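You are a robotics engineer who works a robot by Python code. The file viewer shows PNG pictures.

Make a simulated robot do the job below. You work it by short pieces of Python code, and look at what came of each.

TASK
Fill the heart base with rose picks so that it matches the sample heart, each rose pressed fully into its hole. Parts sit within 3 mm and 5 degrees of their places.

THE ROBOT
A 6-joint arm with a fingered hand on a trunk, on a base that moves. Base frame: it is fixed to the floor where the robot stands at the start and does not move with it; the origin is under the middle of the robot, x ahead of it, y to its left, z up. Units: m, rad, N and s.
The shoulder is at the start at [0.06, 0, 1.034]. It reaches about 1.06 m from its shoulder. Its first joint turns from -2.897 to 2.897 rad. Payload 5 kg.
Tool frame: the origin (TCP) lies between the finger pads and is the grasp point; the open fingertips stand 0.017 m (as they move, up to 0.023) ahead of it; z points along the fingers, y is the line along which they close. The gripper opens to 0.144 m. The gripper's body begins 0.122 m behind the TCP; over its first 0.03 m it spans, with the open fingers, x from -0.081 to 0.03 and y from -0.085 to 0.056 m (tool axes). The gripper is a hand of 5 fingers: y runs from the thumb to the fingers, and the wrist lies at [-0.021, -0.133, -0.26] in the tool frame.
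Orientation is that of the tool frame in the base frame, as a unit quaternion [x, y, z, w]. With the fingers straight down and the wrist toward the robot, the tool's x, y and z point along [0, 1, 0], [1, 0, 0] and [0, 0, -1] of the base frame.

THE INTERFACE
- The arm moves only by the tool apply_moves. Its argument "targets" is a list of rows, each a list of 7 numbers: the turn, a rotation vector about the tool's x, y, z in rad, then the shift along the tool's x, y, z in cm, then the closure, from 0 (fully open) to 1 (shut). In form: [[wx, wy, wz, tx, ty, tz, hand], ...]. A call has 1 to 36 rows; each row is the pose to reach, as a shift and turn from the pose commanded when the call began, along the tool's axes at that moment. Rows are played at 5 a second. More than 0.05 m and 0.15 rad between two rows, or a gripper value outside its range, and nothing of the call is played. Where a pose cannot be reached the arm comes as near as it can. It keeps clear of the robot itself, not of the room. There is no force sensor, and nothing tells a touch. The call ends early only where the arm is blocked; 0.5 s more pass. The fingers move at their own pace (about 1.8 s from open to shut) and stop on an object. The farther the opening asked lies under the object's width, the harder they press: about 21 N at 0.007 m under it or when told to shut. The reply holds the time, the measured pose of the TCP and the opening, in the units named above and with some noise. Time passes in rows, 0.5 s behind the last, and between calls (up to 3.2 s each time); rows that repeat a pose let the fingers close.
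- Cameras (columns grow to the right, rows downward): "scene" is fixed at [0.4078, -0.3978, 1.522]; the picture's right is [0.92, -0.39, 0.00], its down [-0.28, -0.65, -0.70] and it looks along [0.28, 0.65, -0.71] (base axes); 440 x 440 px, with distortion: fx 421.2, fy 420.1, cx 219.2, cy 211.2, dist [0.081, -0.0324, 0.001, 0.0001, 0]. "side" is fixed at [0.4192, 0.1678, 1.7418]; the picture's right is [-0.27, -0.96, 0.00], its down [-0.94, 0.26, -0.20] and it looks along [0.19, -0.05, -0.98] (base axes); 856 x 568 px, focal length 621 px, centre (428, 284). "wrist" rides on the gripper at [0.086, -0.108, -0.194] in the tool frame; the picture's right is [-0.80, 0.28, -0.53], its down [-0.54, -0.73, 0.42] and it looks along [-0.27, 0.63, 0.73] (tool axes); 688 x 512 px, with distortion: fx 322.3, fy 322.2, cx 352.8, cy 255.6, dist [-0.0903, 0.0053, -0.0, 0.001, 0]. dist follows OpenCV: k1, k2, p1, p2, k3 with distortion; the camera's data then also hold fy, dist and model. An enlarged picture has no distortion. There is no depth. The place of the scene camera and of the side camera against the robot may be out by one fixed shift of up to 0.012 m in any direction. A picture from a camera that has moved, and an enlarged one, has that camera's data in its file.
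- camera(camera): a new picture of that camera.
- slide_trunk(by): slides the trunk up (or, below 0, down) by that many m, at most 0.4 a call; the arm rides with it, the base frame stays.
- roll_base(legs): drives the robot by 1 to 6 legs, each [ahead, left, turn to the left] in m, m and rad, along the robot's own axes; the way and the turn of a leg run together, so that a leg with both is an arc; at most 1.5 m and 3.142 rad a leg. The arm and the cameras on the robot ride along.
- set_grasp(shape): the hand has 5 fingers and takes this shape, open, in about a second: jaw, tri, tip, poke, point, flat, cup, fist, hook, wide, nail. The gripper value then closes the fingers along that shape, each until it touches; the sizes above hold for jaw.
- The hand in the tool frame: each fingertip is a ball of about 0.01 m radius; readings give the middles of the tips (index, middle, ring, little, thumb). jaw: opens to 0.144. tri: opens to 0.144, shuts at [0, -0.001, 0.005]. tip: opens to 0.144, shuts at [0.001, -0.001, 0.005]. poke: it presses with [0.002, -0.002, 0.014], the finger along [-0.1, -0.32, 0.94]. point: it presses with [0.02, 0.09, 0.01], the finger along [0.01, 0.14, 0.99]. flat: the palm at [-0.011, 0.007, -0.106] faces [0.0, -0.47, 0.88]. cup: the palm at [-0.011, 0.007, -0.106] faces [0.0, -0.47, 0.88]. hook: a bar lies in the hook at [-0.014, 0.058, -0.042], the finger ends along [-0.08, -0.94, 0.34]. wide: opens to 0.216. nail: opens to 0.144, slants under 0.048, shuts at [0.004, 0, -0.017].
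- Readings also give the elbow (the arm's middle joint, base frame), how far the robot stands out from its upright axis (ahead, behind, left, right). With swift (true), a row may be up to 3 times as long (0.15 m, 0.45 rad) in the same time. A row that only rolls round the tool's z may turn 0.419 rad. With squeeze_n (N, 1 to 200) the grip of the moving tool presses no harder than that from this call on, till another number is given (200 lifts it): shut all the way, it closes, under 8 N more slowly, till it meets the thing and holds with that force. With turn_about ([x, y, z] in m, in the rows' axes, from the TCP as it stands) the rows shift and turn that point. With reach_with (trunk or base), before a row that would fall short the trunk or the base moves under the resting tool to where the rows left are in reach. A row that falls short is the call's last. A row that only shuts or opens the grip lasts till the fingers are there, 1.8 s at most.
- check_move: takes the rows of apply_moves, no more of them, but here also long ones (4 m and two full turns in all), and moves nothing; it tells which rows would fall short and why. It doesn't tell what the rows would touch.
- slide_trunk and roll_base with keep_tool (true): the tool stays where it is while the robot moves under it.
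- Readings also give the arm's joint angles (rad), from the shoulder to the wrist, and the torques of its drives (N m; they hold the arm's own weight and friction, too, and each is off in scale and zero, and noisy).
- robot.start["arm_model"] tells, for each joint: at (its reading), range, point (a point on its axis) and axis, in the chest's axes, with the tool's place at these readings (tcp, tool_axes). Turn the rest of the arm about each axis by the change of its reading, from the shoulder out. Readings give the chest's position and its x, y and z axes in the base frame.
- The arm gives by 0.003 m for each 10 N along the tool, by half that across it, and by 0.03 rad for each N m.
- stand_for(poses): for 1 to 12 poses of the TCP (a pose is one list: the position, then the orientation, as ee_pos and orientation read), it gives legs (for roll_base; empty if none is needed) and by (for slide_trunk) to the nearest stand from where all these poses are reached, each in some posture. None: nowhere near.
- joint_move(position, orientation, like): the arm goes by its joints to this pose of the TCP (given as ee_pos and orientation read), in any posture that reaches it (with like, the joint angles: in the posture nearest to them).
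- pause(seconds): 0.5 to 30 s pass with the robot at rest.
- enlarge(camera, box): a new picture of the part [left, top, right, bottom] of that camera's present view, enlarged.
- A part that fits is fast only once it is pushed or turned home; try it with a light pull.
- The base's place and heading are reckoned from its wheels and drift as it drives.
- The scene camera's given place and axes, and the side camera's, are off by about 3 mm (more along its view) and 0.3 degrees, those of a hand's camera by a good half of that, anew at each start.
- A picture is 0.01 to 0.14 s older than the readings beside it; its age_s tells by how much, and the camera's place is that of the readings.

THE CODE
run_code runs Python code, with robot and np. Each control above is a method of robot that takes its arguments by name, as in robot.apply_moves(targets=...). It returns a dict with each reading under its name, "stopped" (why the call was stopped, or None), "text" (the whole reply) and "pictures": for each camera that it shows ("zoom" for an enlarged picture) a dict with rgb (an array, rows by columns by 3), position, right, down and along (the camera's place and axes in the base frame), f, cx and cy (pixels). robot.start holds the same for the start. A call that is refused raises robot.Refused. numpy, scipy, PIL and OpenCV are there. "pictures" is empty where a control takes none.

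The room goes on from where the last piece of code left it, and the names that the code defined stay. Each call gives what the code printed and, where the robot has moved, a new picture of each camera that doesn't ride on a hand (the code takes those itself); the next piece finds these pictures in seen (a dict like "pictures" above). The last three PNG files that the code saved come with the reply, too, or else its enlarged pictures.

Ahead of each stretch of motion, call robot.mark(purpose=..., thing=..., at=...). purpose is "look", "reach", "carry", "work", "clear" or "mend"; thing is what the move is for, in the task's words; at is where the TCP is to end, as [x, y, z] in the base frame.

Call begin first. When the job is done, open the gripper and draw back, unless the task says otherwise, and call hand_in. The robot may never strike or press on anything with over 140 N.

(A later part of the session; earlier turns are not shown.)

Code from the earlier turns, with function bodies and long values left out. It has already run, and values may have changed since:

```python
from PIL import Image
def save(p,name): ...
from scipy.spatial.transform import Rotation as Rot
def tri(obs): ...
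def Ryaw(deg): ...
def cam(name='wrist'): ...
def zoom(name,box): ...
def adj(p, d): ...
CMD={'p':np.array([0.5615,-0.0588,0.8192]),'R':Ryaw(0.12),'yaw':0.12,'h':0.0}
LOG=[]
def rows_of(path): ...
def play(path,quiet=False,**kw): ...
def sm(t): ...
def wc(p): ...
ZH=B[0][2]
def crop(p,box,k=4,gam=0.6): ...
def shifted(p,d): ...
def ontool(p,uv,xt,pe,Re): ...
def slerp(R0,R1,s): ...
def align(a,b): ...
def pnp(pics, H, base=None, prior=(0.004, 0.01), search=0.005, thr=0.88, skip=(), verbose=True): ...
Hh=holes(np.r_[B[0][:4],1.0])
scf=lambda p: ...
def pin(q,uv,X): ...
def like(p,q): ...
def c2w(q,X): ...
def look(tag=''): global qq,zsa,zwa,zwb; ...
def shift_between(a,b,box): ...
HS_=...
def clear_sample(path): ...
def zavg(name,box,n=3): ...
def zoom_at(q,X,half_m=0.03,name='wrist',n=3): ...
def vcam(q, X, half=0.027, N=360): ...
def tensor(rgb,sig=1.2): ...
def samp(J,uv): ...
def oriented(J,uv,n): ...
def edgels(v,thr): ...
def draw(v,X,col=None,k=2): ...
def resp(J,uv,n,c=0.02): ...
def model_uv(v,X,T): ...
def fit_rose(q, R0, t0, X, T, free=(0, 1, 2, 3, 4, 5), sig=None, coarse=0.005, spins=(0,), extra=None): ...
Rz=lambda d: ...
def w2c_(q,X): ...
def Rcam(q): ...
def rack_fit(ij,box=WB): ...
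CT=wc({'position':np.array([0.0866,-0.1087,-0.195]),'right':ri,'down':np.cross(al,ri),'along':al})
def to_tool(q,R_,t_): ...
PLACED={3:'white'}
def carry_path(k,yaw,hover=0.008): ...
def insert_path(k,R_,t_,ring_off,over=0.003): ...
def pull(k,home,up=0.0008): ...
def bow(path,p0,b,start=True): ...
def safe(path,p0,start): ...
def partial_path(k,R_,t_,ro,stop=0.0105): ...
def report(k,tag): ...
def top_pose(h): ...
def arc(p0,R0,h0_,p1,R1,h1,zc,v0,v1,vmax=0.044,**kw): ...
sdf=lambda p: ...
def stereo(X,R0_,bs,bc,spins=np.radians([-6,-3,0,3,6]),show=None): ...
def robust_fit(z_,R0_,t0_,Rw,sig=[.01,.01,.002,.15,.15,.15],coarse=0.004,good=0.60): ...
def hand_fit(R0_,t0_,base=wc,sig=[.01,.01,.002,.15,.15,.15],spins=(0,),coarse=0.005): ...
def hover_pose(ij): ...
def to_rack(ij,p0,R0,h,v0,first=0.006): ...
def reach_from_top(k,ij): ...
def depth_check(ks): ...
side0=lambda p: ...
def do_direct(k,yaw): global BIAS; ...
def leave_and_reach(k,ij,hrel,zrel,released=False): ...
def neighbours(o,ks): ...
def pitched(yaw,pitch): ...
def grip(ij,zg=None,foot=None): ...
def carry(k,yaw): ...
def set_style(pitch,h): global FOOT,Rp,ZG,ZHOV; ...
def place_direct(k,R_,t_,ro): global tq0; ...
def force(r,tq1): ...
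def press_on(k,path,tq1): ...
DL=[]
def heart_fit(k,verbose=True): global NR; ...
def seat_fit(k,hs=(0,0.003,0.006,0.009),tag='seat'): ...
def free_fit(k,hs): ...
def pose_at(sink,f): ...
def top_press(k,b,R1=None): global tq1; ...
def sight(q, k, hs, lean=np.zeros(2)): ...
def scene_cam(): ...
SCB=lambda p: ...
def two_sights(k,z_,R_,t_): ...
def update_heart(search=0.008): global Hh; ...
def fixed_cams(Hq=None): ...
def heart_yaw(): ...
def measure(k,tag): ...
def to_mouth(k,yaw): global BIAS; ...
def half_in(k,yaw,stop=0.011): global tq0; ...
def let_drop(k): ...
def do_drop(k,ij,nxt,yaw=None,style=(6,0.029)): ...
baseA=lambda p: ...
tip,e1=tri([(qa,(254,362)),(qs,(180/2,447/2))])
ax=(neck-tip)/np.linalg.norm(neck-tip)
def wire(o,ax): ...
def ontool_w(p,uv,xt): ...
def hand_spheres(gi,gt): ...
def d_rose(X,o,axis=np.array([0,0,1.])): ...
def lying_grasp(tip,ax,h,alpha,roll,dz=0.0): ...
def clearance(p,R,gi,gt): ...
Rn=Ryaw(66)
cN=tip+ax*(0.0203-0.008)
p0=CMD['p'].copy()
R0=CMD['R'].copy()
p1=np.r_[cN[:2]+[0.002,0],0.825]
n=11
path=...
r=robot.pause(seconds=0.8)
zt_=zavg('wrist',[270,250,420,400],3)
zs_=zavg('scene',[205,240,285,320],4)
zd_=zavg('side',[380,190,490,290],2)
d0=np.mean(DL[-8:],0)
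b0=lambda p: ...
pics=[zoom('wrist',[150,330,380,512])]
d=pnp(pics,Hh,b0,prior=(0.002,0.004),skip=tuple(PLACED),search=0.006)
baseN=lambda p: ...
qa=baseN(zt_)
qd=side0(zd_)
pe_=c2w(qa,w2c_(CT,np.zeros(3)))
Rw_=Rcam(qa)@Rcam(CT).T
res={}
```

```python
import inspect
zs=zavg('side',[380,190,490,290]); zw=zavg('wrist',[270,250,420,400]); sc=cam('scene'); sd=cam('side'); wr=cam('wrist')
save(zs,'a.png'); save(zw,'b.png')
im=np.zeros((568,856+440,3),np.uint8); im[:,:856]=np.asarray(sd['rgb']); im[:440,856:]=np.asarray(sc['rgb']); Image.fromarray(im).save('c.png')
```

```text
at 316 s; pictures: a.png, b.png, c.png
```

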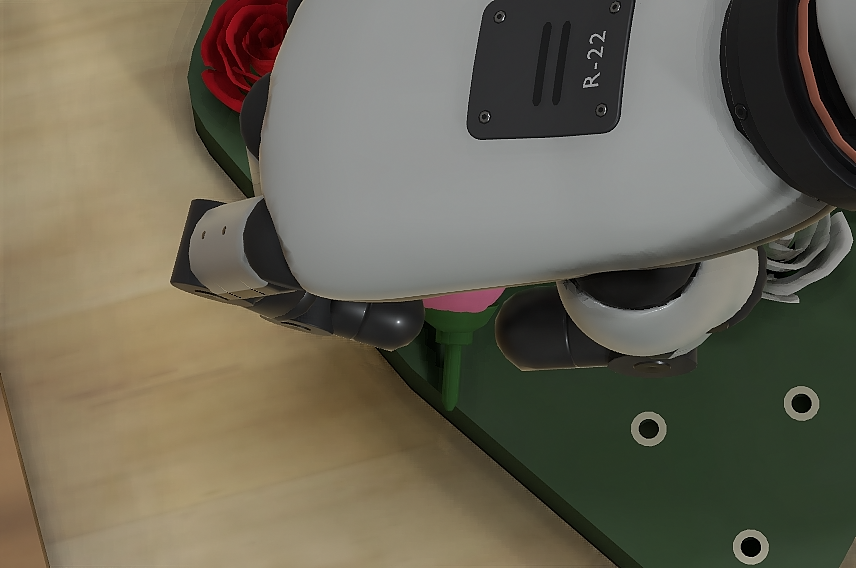

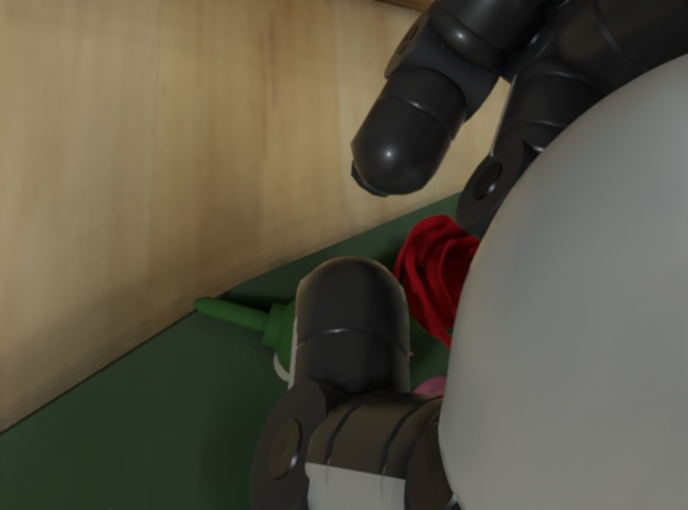

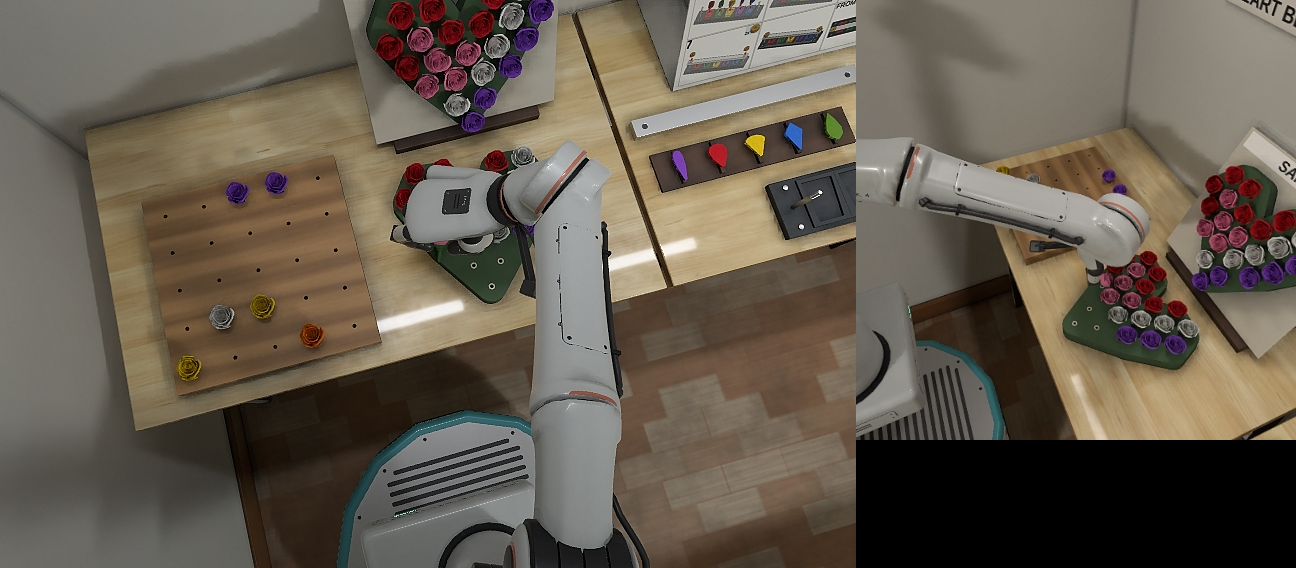

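```python
r=LOG[-1][1]; print(r['fingertips'], r['finger_gap'], r['ee_pos'])
print(tip,ax, HS_)
BT=np.array([0.0036,-0.0226,-0.0177]); BI=np.array([0.005,0.0157,-0.0135]); BM=(BT+BI)/2
def nail_spheres():
    S=[]
    for f in np.linspace(0,1,5):
        S.append(np.r_[BT+f*(np.array([0,-0.055,-0.027])-BT),0.0108+0.0027*f]); S.append(np.r_[BI+f*(np.array([0.003,0.041,-0.019])-BI),0.010+0.001*f])
    S+=[(0,-0.060,-0.045,0.014),(0,-0.060,-0.065,0.015),(0.004,0.052,-0.035,0.012),(0.006,0.06,-0.05,0.012),(-0.012,0,-0.046,0.011),(-0.014,0.02,-0.04,0.012),(-0.036,0.0,-0.048,0.011),(-0.036,0.02,-0.042,0.012),(-0.058,0.02,-0.055,0.012)]
    return np.vstack([S,HS_[3:]])
NS=nail_spheres()
u=np.r_[ax[:2]/np.hypot(*ax[:2]),0]; nrm=np.cross(ax,np.cross([0,0,1.],ax)); nrm/=np.linalg.norm(nrm)
def nail_pose(psi,tilt,h,zi=0.0135,pitch=0):
    R=Ryaw(psi)@Rot.from_euler('y',-tilt,degrees=True).as_matrix()@Rot.from_euler('x',pitch,degrees=True).as_matrix()
    a=tip+ax*(0.0203+h); zc=ZH+zi+(R@(BM-BI))[2]; d=(zc-a[2])/nrm[2]
    return a+d*nrm-R@BM,R,d
o=tip+ax*0.0203
for psi in (60,64,68,72):
  for tilt in (10,16,22):
    p,R,d=nail_pose(psi,tilt,-0.007,pitch=0); X=p+NS[:,:3]@R.T
    nb={k:(d_rose(X,Hh[k])-NS[:,3]) for k in (10,11,16)}
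    own=d_rose(X[10:],o,ax)-NS[10:,3]
    print(psi,tilt,p.round(4),round(d*1000,1),{k:(round(v.min()*1000,1),int(v.argmin())) for k,v in nb.items()},'own',round(own.min()*1000,1),own.argmin()+10,'floor',((X[:10,2]-NS[:10,3]-ZH)*1000).round(1)[[0,1,8,9]])
```

```text
[[0.0038, 0.0198, -0.0162], [-0.0112, -0.0049, -0.0666], [-0.0349, -0.0099, -0.0789], [-0.0522, -0.0123, -0.0889], [0.003, -0.0221, -0.0175]] 0.019 [0.6524, 0.0808, 0.8125]
[0.6397 0.0847 0.7465] [ 0.8874 -0.2866  0.361 ] [[ 0.001  0.026  0.011  0.01 ]
 [ 0.004  0.042 -0.015  0.011]
 [ 0.01   0.052 -0.045  0.012]
 [ 0.018  0.046 -0.09   0.015]
 [-0.012  0.042 -0.042  0.013]
 [-0.008  0.045 -0.095  0.015]
 [-0.036  0.038 -0.048  0.013]
 [-0.035  0.042 -0.1    0.015]
 [-0.062  0.025 -0.052  0.014]
 [-0.066  0.035 -0.105  0.016]
 [ 0.086 -0.108 -0.195  0.03 ]]
60 10 [0.6557 0.0815 0.7464] 10.5 {10: (np.float64(2.4), 17), 11: (np.float64(15.1), 16), 16: (np.float64(9.5), 6)} own 3.1 17 floor [ 7.1  3.5 14.2  8.3]
60 16 [0.6569 0.0808 0.7472] 10.5 {10: (np.float64(6.5), 17), 11: (np.float64(20.4), 16), 16: (np.float64(10.5), 6)} own 6.5 17 floor [ 7.1  3.5 14.4  8.3]
60 22 [0.6582 0.0801 0.7482] 10.5 {10: (np.float64(10.5), 17), 11: (np.float64(25.0), 17), 16: (np.float64(11.5), 6)} own 10.1 17 floor [ 7.1  3.5 14.4  8.3]
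64 10 [0.6557 0.0821 0.7464] 10.5 {10: (np.float64(2.4), 17), 11: (np.float64(15.7), 16), 16: (np.float64(6.4), 8)} own 4.3 17 floor [ 7.1  3.5 14.2  8.3]
64 16 [0.657  0.0814 0.7472] 10.5 {10: (np.float64(6.5), 17), 11: (np.float64(20.9), 16), 16: (np.float64(7.5), 6)} own 7.7 17 floor [ 7.1  3.5 14.4  8.3]
64 22 [0.6583 0.0808 0.7482] 10.5 {10: (np.float64(10.6), 17), 11: (np.float64(26.0), 16), 16: (np.float64(8.5), 6)} own 11.4 17 floor [ 7.1  3.5 14.4  8.3]
68 10 [0.6557 0.0826 0.7464] 10.5 {10: (np.float64(2.4), 17), 11: (np.float64(16.4), 16), 16: (np.float64(2.9), 8)} own 5.7 17 floor [ 7.1  3.5 14.2  8.3]
68 16 [0.657  0.0821 0.7472] 10.5 {10: (np.float64(6.7), 17), 11: (np.float64(21.5), 16), 16: (np.float64(4.1), 8)} own 9.2 17 floor [ 7.1  3.5 14.4  8.3]
68 22 [0.6583 0.0815 0.7482] 10.5 {10: (np.float64(11.0), 17), 11: (np.float64(26.6), 16), 16: (np.float64(5.4), 8)} own 12.8 15 floor [ 7.1  3.5 14.4  8.3]
72 10 [0.6556 0.0832 0.7464] 10.5 {10: (np.float64(2.6), 17), 11: (np.float64(17.4), 16), 16: (np.float64(-0.7), 8)} own 6.4 16 floor [ 7.1  3.5 14.2  8.3]
72 16 [0.657  0.0827 0.7472] 10.5 {10: (np.float64(7.1), 17), 11: (np.float64(22.3), 16), 16: (np.float64(0.5), 8)} own 10.5 16 floor [ 7.1  3.5 14.4  8.3]
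72 22 [0.6583 0.0823 0.7482] 10.5 {10: (np.float64(11.6), 17), 11: (np.float64(27.3), 16), 16: (np.float64(1.8), 8)} own 14.0 15 floor [ 7.1  3.5 14.4  8.3]
at 316 s; pictures: none, as the robot has not moved
```

```python
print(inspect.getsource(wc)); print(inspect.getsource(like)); print(type(side0), type(SCB), CT.keys())
zw=zavg('wrist',[300,255,400,345],4); zs=zavg('side',[405,225,485,275],4)
print({k:v for k,v in zw.items() if k!='rgb'})
def ball_outline(v,C,r):
    d=C-v['position']; d/=np.linalg.norm(d); a=np.cross(d,[0.3,0.5,0.8]); a/=np.linalg.norm(a); b=np.cross(d,a)
    t=np.linspace(0,2*np.pi,60,endpoint=False); return C+r*(np.outer(np.cos(t),a)+np.outer(np.sin(t),b))
Image.fromarray(crop(zw,[0,0,688,512],k=1.6,gam=0.5)).save('a.png'); Image.fromarray(crop(zs,[0,0,856,568],k=1.4,gam=0.5)).save('b.png')
```

```text
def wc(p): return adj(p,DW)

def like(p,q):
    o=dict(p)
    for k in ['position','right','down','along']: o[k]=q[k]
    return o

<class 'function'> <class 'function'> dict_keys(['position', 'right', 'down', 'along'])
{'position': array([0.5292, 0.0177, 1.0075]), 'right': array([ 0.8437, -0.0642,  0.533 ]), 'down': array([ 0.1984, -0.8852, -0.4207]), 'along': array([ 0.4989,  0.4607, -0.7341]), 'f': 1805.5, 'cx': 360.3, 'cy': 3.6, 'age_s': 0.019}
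at 316 s; pictures: a.png, b.png
```

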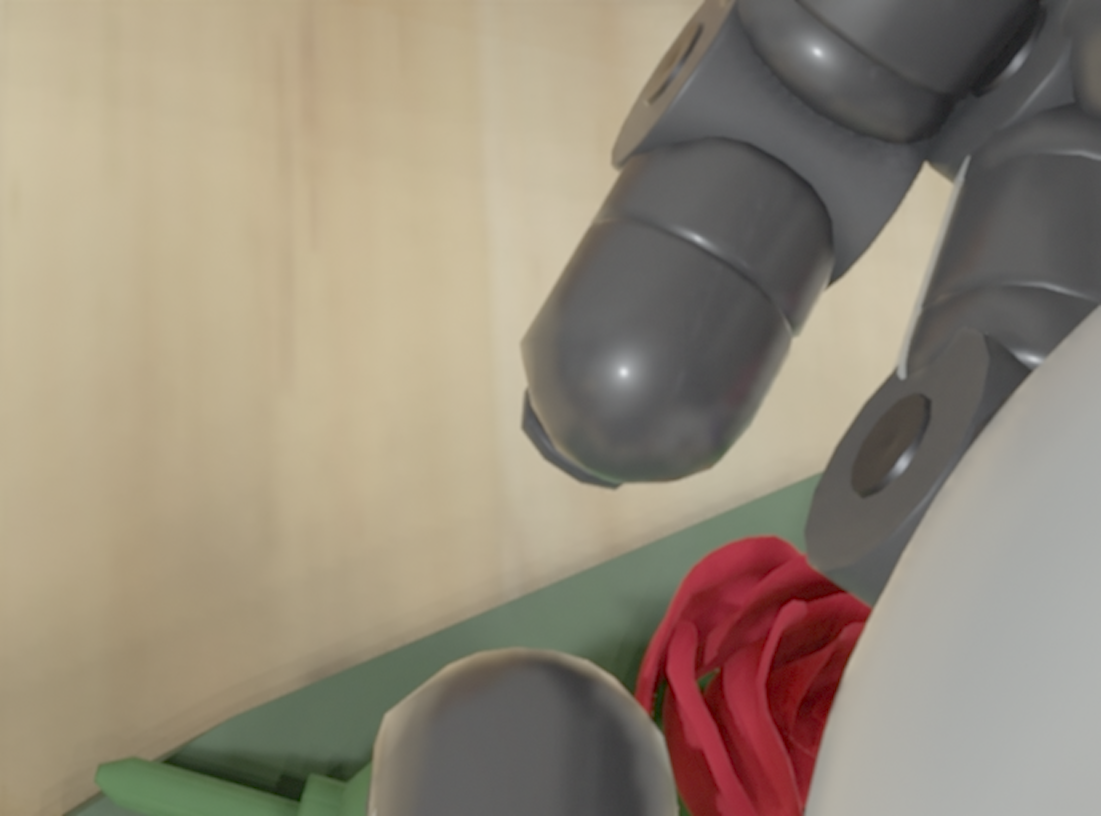

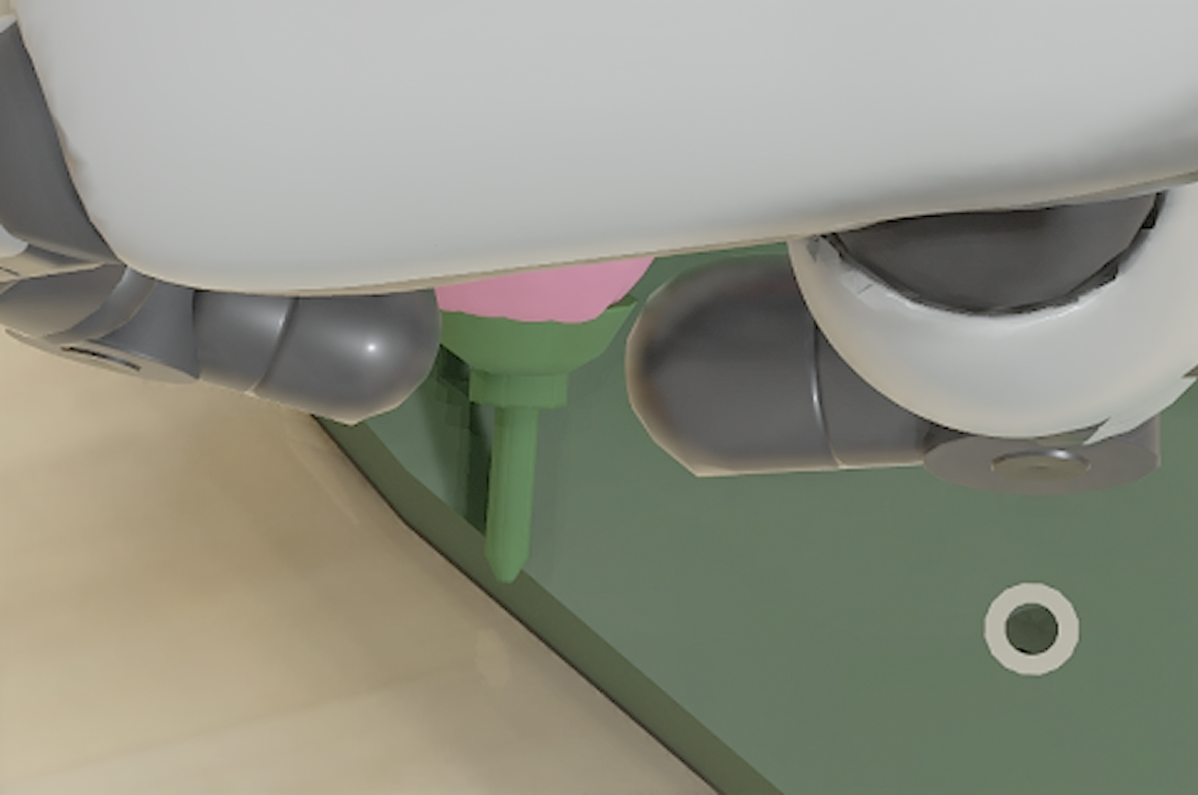

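```python
print(CT)
def tcp_of(v):
    R=Rcam(v)@Rcam(CT).T; return v['position']-R@CT['position'],R
w=wc(zw); pT,RT=tcp_of(w); print(pT,Rot.from_matrix(RT@CMD['R'].T).as_rotvec())
ft=np.array(LOG[-1][1]['fingertips'])
X=np.vstack([ball_outline(w,pT+RT@c,0.0105) for c in (BT,BI,ft[0],ft[4])]); col=np.repeat([0.1,0.1,0.9,0.9],60)
Image.fromarray(draw(w,X,col,k=2)).save('a.png')
s=side0(zs); pC=np.array([0.6493,0.0838,0.8126])
X=np.vstack([ball_outline(s,pC+RT@c,0.0105) for c in (BT,BI,ft[0],ft[4])]+[wire(o,ax)]); col=np.r_[col,np.full(len(X)-240,0.5)]
Image.fromarray(draw(s,X,col,k=2)).save('b.png')
```

```text
{'position': array([ 0.0865, -0.1092, -0.1959]), 'right': array([-0.7965,  0.2901, -0.5305]), 'down': array([-0.5437, -0.7275,  0.4184]), 'along': array([-0.2645,  0.6217,  0.7372])}
[0.6526 0.0811 0.8123] [-0.0027  0.0001 -0.0013]
at 316 s; pictures: a.png, b.png
```

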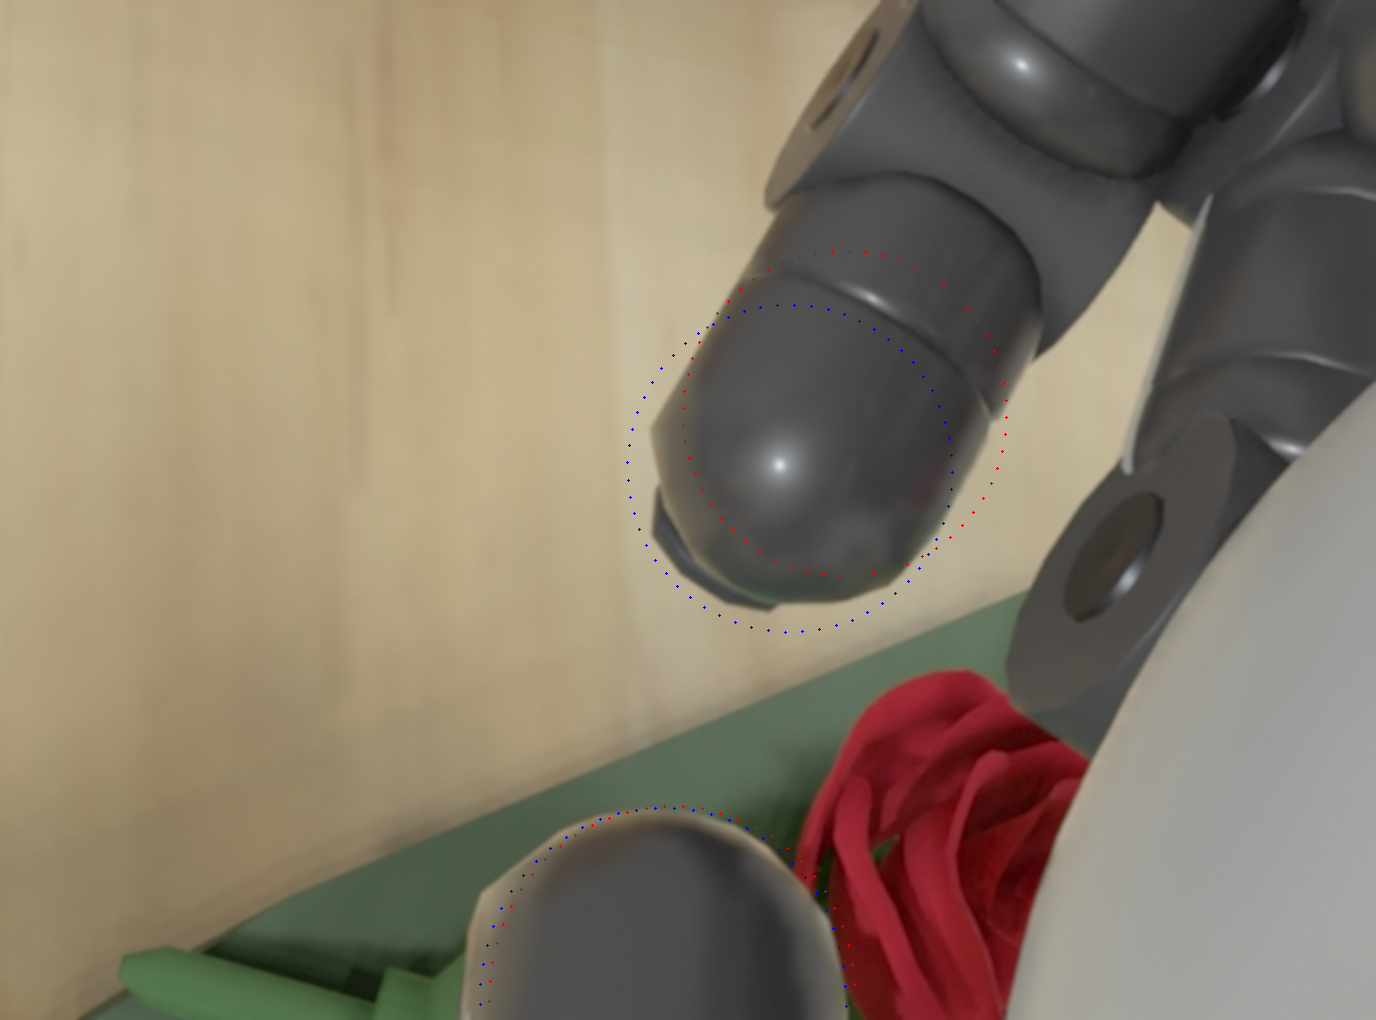

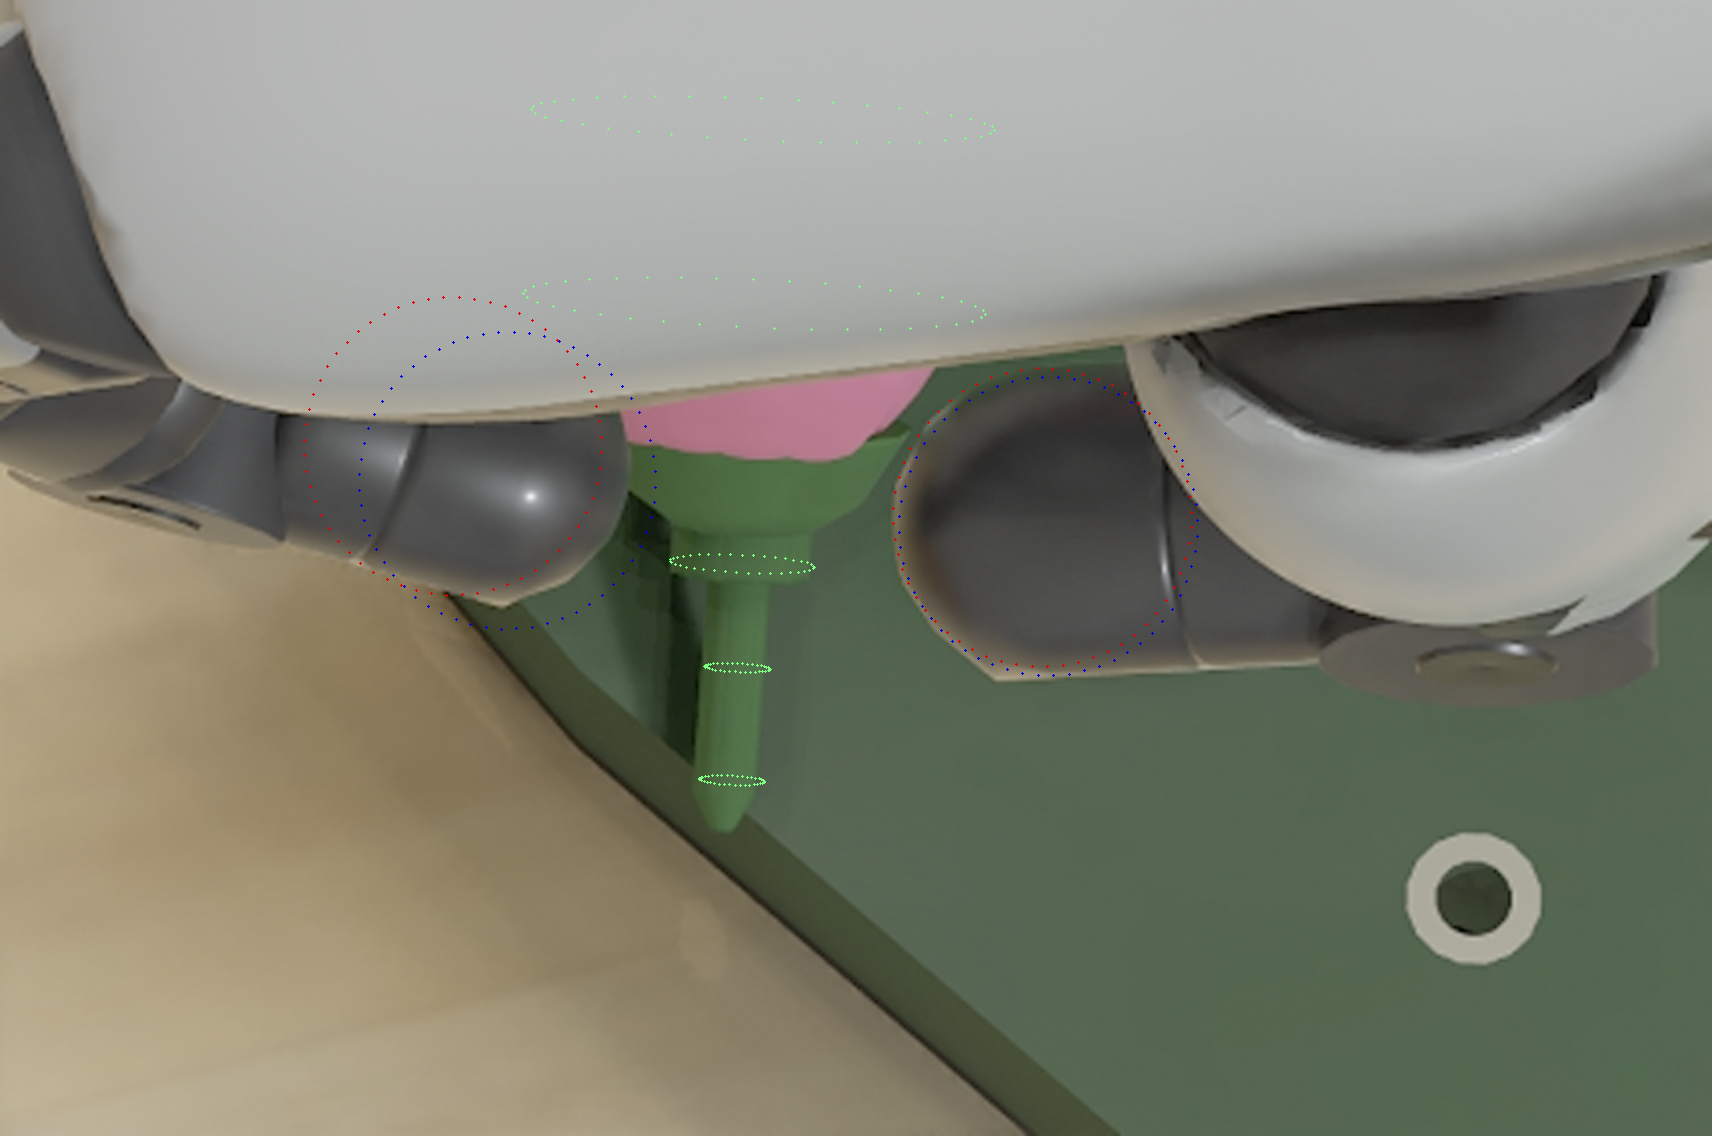

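```python
tip=np.array([0.6389,0.0851,0.7465]); o=tip+ax*0.0203
BI=np.array([0.0044,0.0175,-0.0150]); BT=np.array([0.0036,-0.0224,-0.0176]); BM=np.array([0.004,-0.002,-0.0163]); NS=nail_spheres(); NS[1,3]=0.0095
OFF=np.array([-0.0033,0.0027,-0.0004])
pG,RG,d=nail_pose(65,15,-0.004,zi=0.012); print(pG,d)
pre=pG+0.008*(-RG[:,2])
p0=CMD['p']+OFF; R0=CMD['R']
path=[]
for s_,dz in [(0.55,0.046),(1.0,0.022),(1.0,0.008)]:
    R=slerp(R0,RG,s_); c=(pG+RG@BM)-dz*RG[:,2]; c[:2]+= (1-s_)*((p0+R0@BM)[:2]-(pG+RG@BM-0.068*RG[:,2])[:2])
    path.append((c-R@BM-OFF,R,0.87))
for p,R,_ in path+[(pG-OFF,RG,0)]:
    X=p+OFF+NS[:,:3]@R.T
    print(p.round(4),{k:round(float((d_rose(X,Hh[k])-NS[:,3]).min())*1000,1) for k in (10,11,16)},'own',((d_rose(X,o,ax)-NS[:,3])*1000).round(1)[[0,1,2,3]],((d_rose(X,o,ax)-NS[:,3])[4:].min()*1000).round(1))
t=robot.check_move(targets=rows_of(path+[(pG-OFF,RG,0.87)]))['text']; print(t); assert t.startswith('every')
robot.mark(purpose='mend',thing='pink rose pick',at=list(map(float,pG-OFF)))
r=play(path)
def nail_view():
    global zw,zs,w,s
    zw=zavg('wrist',[285,255,405,345],3); zs=zavg('side',[400,215,490,275],3); s=side0(zs)
    pics=[zoom('wrist',[0,200,350,512]),zoom('wrist',[100,250,350,512])]
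    d0=np.mean(DL[-8:],0); b0=lambda p:adj(wc(p),d0)
    d=pnp(pics,Hh,b0,prior=(0.003,0.004),skip=tuple(PLACED)); w=adj(b0(zw),d)
    pT,RT=tcp_of(w); print('TCP by camera',pT.round(4),'off',((pT-CMD['p'])*1000).round(1),'rot',(Rot.from_matrix(RT@CMD['R'].T).as_rotvec()*1000).round(1))
    ft=np.array(LOG[-1][1]['fingertips']); bi=ft[0]+[0.0006,-0.0023,0.0012]; bt=ft[4]+[0.0006,-0.0003,0]
    out=[]
    for v in (w,s):
        X=np.vstack([ball_outline(v,pT+RT@bi,0.0095),ball_outline(v,pT+RT@bt,0.0108),wire(o,ax)]); col=np.r_[np.full(120,0.9),np.full(len(X)-120,0.5)]
        out.append(draw(v,X,col,k=2))
    Image.fromarray(out[0]).save('a.png'); Image.fromarray(out[1]).save('b.png')
    for nm,c in (('index',bi),('thumb',bt)):
        W=pT+RT@c; e=W-o; print(nm,'height',round((W[2]-ZH)*1000,1),'h',round(e@ax*1000,1),'lat',round(e@np.cross([0,0,1.],u)*1000,1),'d',round(e@nrm*1000,1))
    return pT,RT
pT,RT=nail_view()
```

```text
[0.6592 0.0796 0.744 ] 0.006755117301817428
[0.6545 0.0805 0.788 ] {10: 35.0, 11: 48.5, 16: 25.3} own [30.8 27.7 35.1 29.5] 32.2
[0.6574 0.0793 0.7656] {10: 24.1, 11: 35.3, 16: 10.9} own [15.7 12.6 21.3 15.4] 19.0
[0.6606 0.0778 0.7521] {10: 10.2, 11: 23.0, 16: 5.5} own [ 8.   4.8 13.7  7.9] 10.8
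[0.6625 0.0769 0.7444] {10: 2.3, 11: 15.7, 16: 3.5} own [ 5.8  3.  11.2  5.8] 4.0
every row is in reach
fingertips at the last pose, as now bent (base frame): [[0.664, 0.098, 0.758], [0.655, 0.074, 0.812], [0.671, 0.061, 0.829], [0.682, 0.054, 0.842], [0.647, 0.06, 0.76]]
t=317.2 cmd=[0.6606 0.0778 0.7521] err=[ 1.9 -0.2  0.5] rot=[-1.1  9.3 -3.4] gap=0.0183 idx=[0.0038, 0.0198, -0.0162] th=[0.003, -0.0221, -0.0175] stop=None
pnp 6 [19, 20, 21] [-1.5 -3.7  0.5  1.7 -3.8  2.8] rms px 0.06
TCP by camera [0.6582 0.0802 0.7528] off [-2.4  2.4  0.7] rot [ 3.1  7.9 -1.6]
index height 20.9 h 0.0 lat 19.6 d 13.3
thumb height 23.6 h -3.6 lat -20.0 d 17.5
at 317 s; pictures: scene, side, a.png, b.png
```

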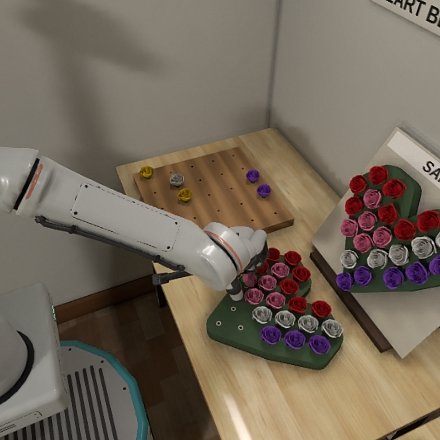

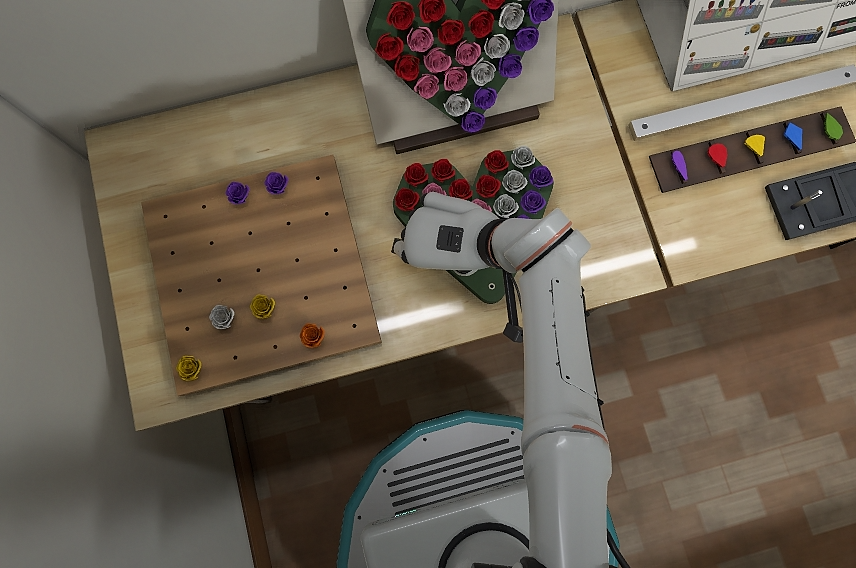

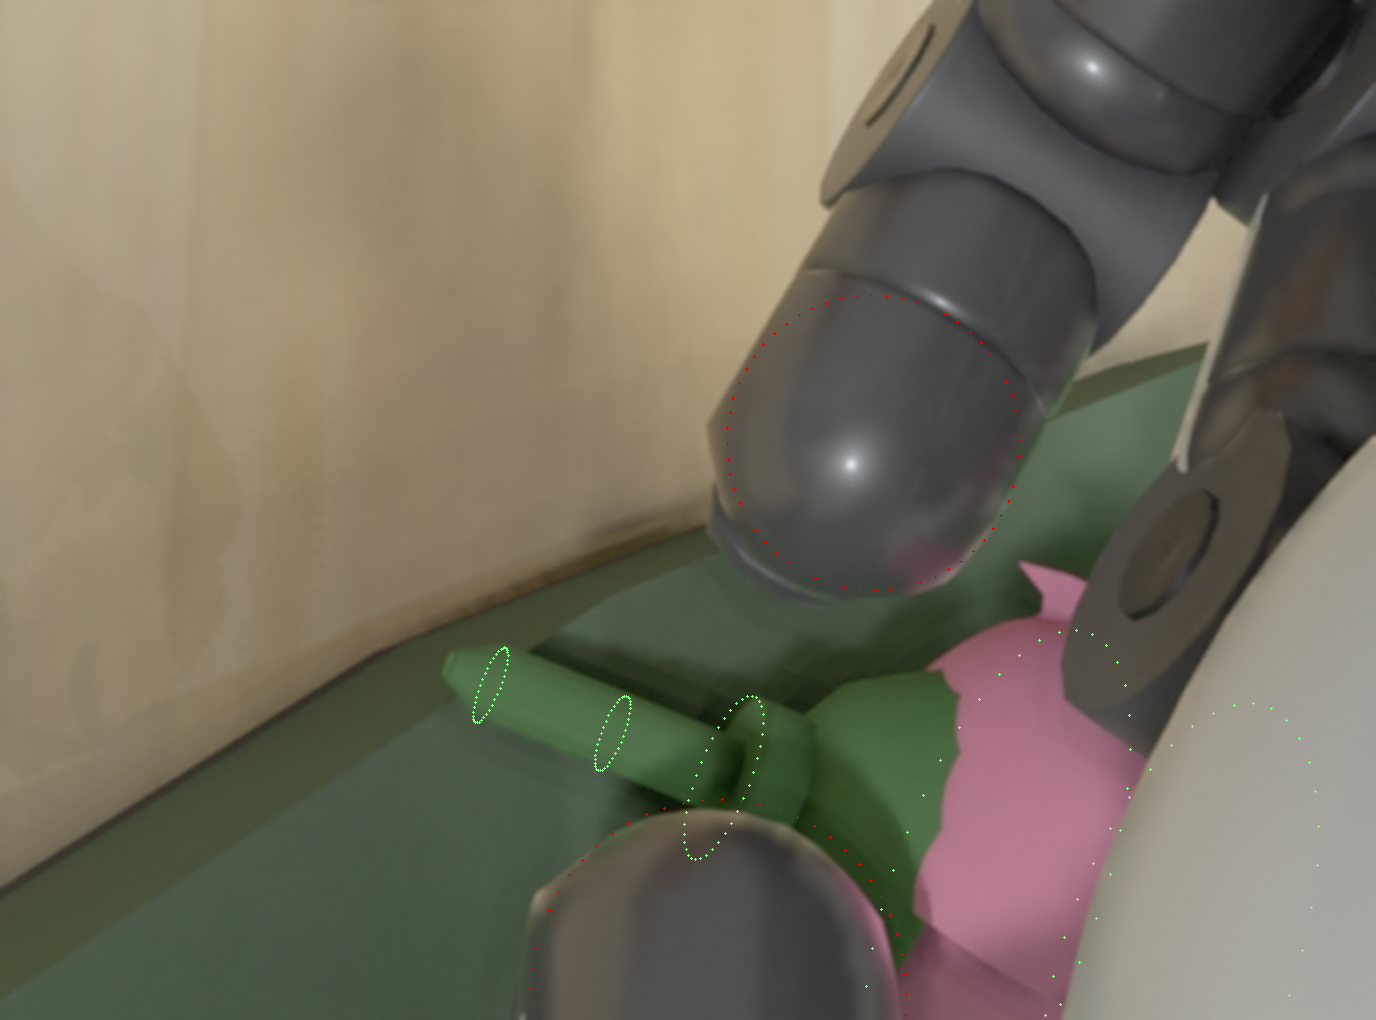

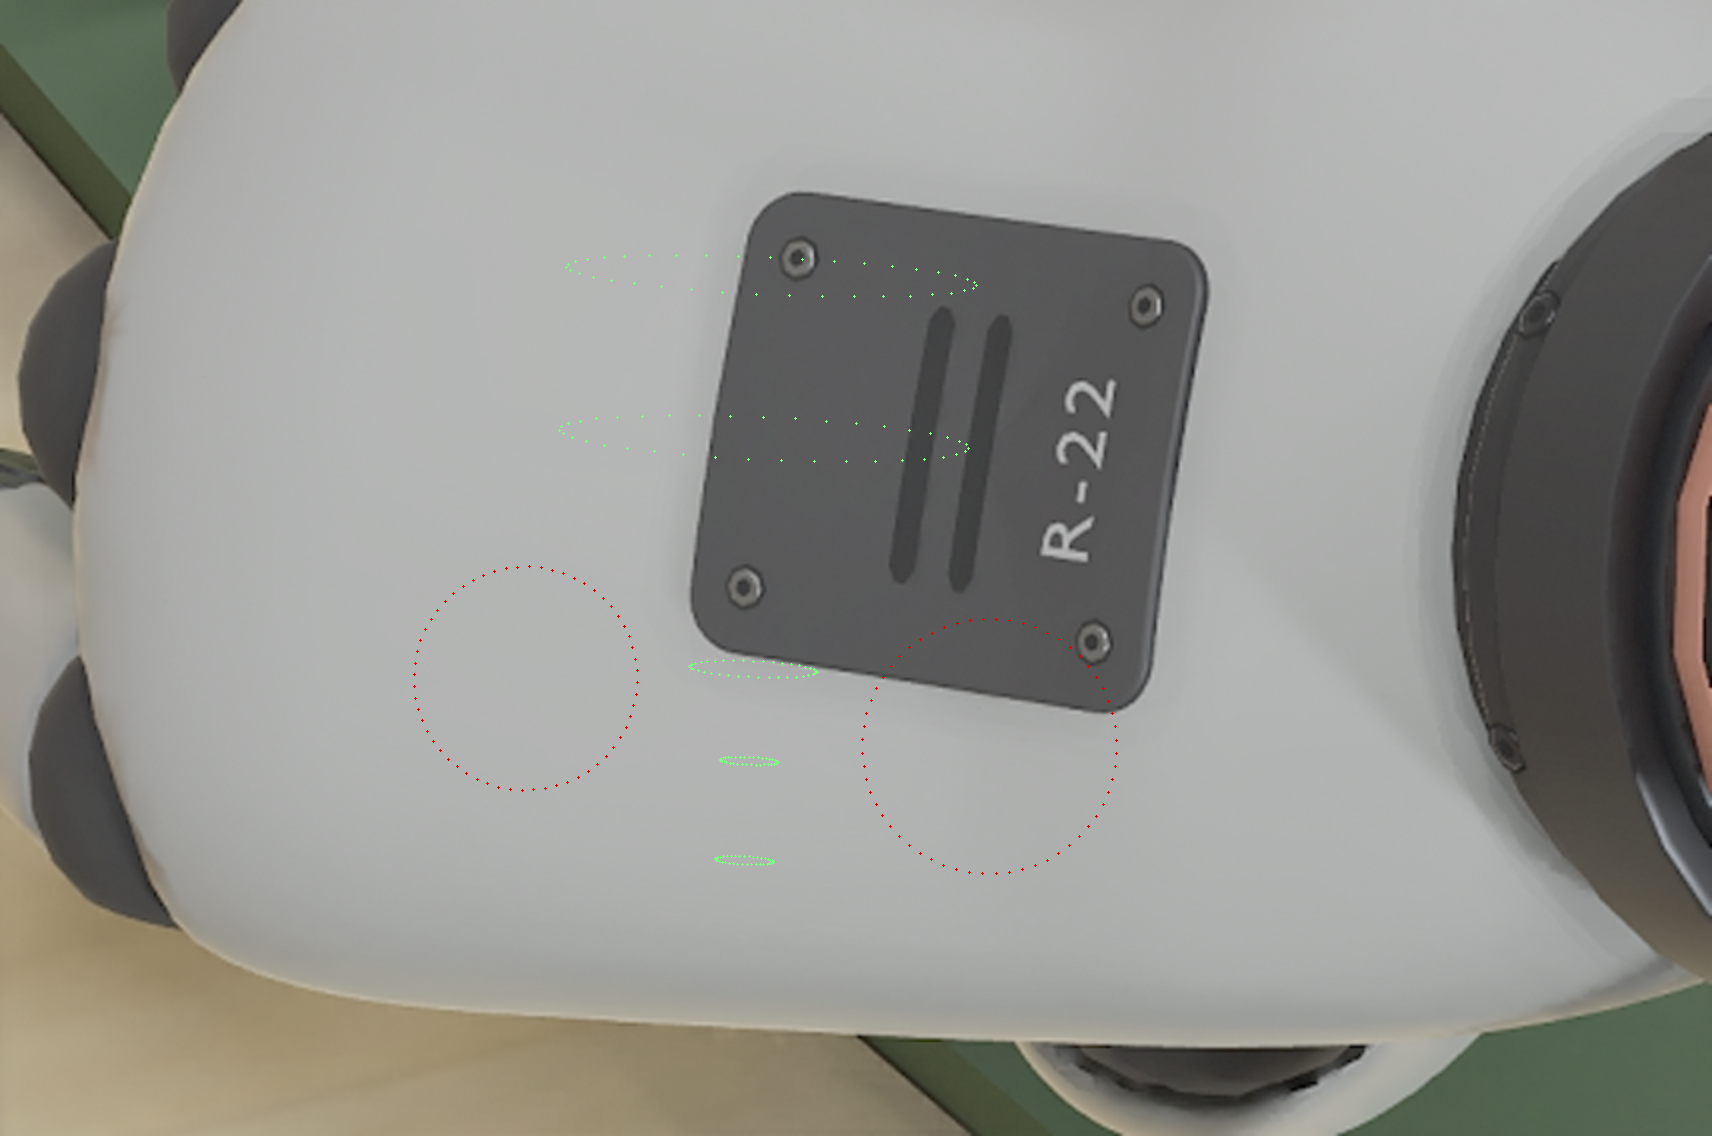

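```python
R0=CMD['R']; R1=Rot.from_euler('z',1,degrees=True).as_matrix()@R0@Rot.from_euler('x',-2,degrees=True).as_matrix()
c0=CMD['p']+R0@BI
c1=c0+np.array([0,0,-0.0092])+u*(0.0092*np.tan(np.radians(21))-0.0019)
tq0=np.array(LOG[-1][1]['joint torques'])
r=play([(c0+0.65*(c1-c0)-R1@BI,R1,0.87),(c1-R1@BI,R1,0.87)]); print('load',force(r,tq0))
def nail_view(fit=True):
    global zw,w
    zw=zavg('wrist',[285,255,405,345],3)
    pics=[zoom('wrist',[0,200,350,512]),zoom('wrist',[100,250,350,512])]
    d0=np.mean(DL[-8:],0); b0=lambda p:adj(wc(p),d0)
    d=pnp(pics,Hh,b0,prior=(0.003,0.004),skip=tuple(PLACED)) if fit else np.zeros(6); w=adj(b0(zw),d)
    pT,RT=tcp_of(w); print('TCP by camera',pT.round(4),'off',((pT-CMD['p'])*1000).round(1),'rot',(Rot.from_matrix(RT@CMD['R'].T).as_rotvec()*1000).round(1))
    ft=np.array(LOG[-1][1]['fingertips']); bi=ft[0]+[0.0006,-0.0023,0.0012]; bt=ft[4]+[0.0006,-0.0003,0]
    X=np.vstack([ball_outline(w,pT+RT@bi,0.0095),ball_outline(w,pT+RT@bt,0.0108),wire(o,ax)]); col=np.r_[np.full(120,0.9),np.full(len(X)-120,0.5)]
    Image.fromarray(draw(w,X,col,k=2)).save('a.png')
    for nm,c in (('index',bi),('thumb',bt)):
        W=pT+RT@c; e=W-o; print(nm,'height',round((W[2]-ZH)*1000,1),'h',round(e@ax*1000,1),'lat',round(e@np.cross([0,0,1.],u)*1000,1),'d',round(e@nrm*1000,1))
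    return pT,RT
pT,RT=nail_view()
```

```text
t=317.9 cmd=[0.6629 0.0777 0.7423] err=[-0.7 -0.8  1.3] rot=[-0.5  2.7 -4.4] gap=0.0183 idx=[0.0038, 0.0198, -0.0162] th=[0.003, -0.0221, -0.0175] stop=None
load -1.0826814112935752
pnp 6 [19, 20, 21] [-1.9 -3.8 -0.8  2.  -3.   3.5] rms px 0.06
TCP by camera [0.6595 0.0805 0.7437] off [-3.4  2.8  1.4] rot [ 5.4  1.5 -2.9]
index height 12.4 h -2.5 lat 19.6 d 5.2
thumb height 13.5 h -5.7 lat -20.1 d 7.6
at 318 s; pictures: scene, side, a.png
```

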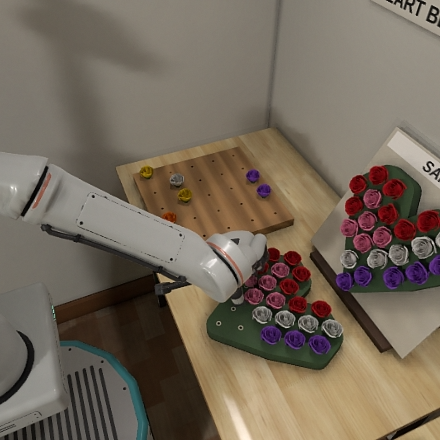

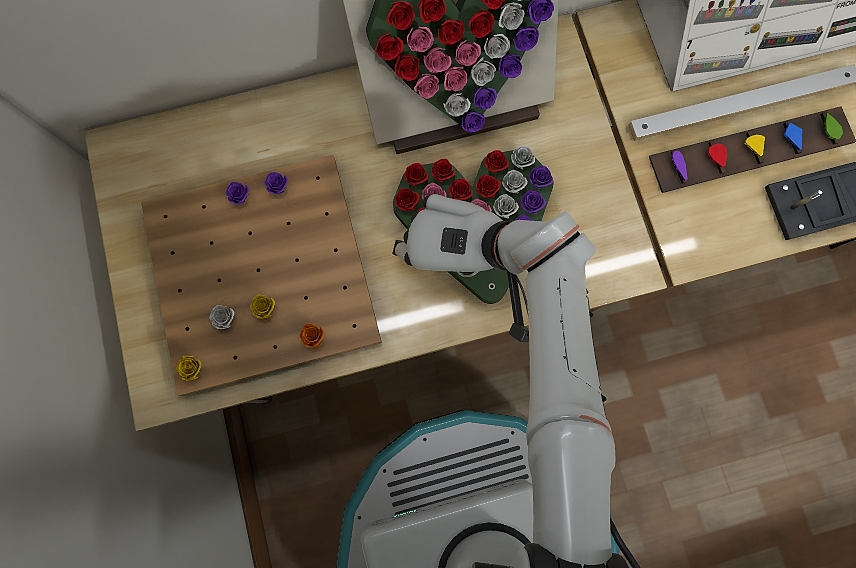

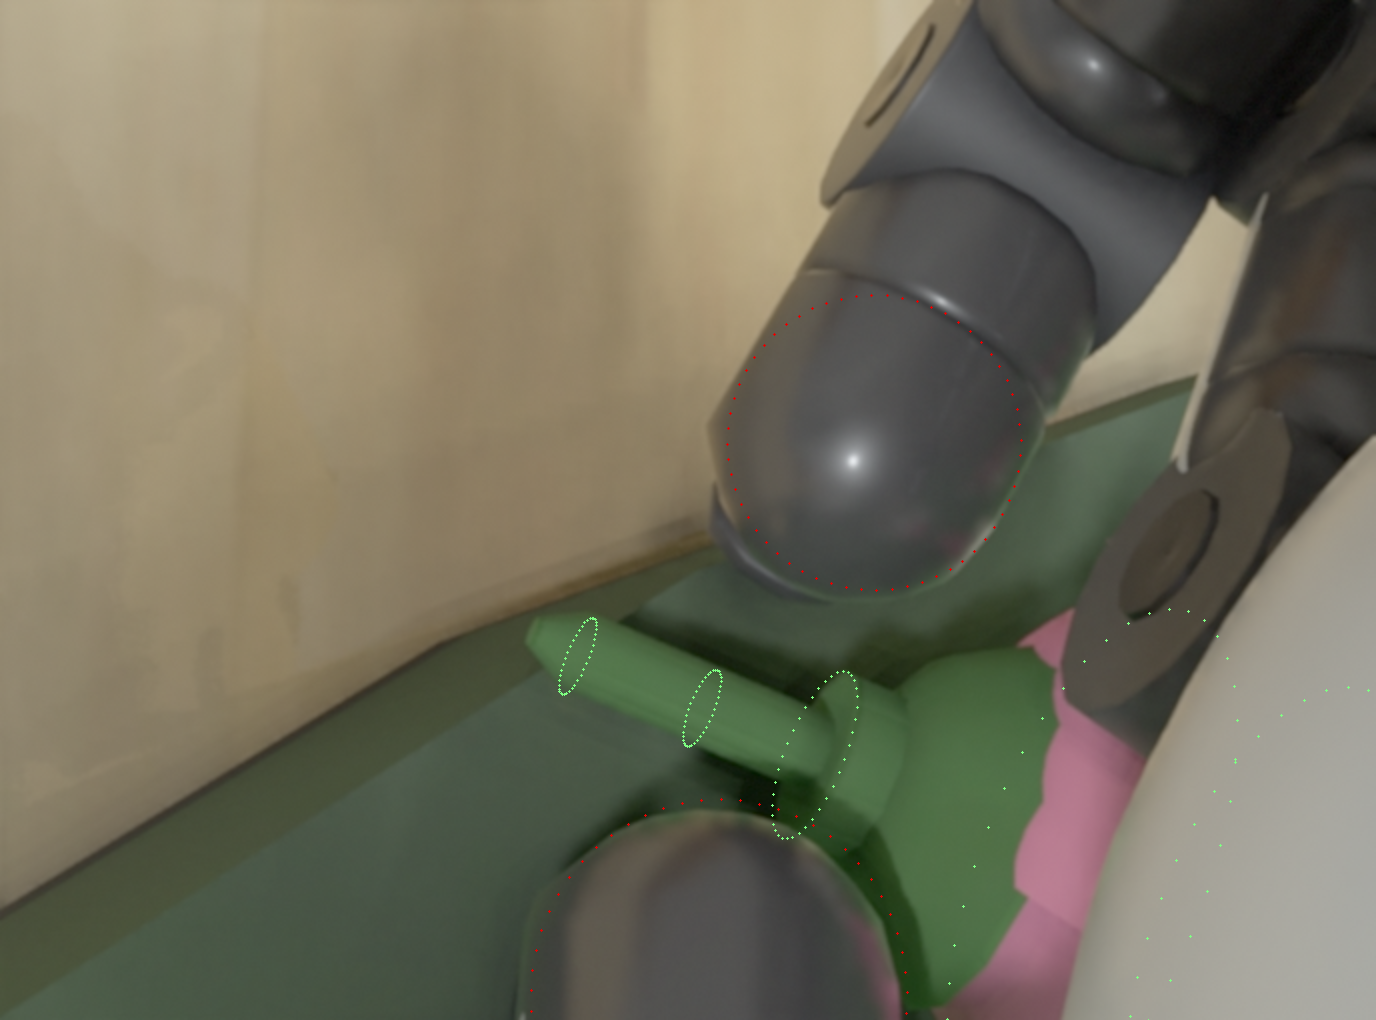

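```python
p=CMD['p']+np.array([0,0,-0.0012])+0.0008*u; R=CMD['R']
r=play([(p,R,0.87),(p,R,1.0)],squeeze_n=5); print('load',force(r,tq0))
pT,RT=nail_view()
r=robot.camera(camera='wrist'); print({k:r[k] for k in r if k in('finger_gap','fingertips','time_s')})
```

```text
t=319.0 cmd=[0.6636 0.0774 0.7411] err=[0.5 1.7 1.4] rot=[ 1.7  2.3 -6.1] gap=0.0045 idx=[0.0041, 0.0126, -0.0151] th=[0.0026, -0.0133, -0.0168] stop=None
load 4.438076615317037
pnp 6 [19, 20, 21] [-0.9 -3.3  1.9  1.6 -2.4  3.5] rms px 0.05
TCP by camera [0.6601 0.0825 0.744 ] off [-3.6  5.   2.9] rot [ 7.5  1.8 -5.8]
index height 11.3 h -3.7 lat 14.6 d 4.4
thumb height 13.5 h -4.5 lat -9.4 d 7.1
{}
at 319 s; pictures: scene, side, a.png
```

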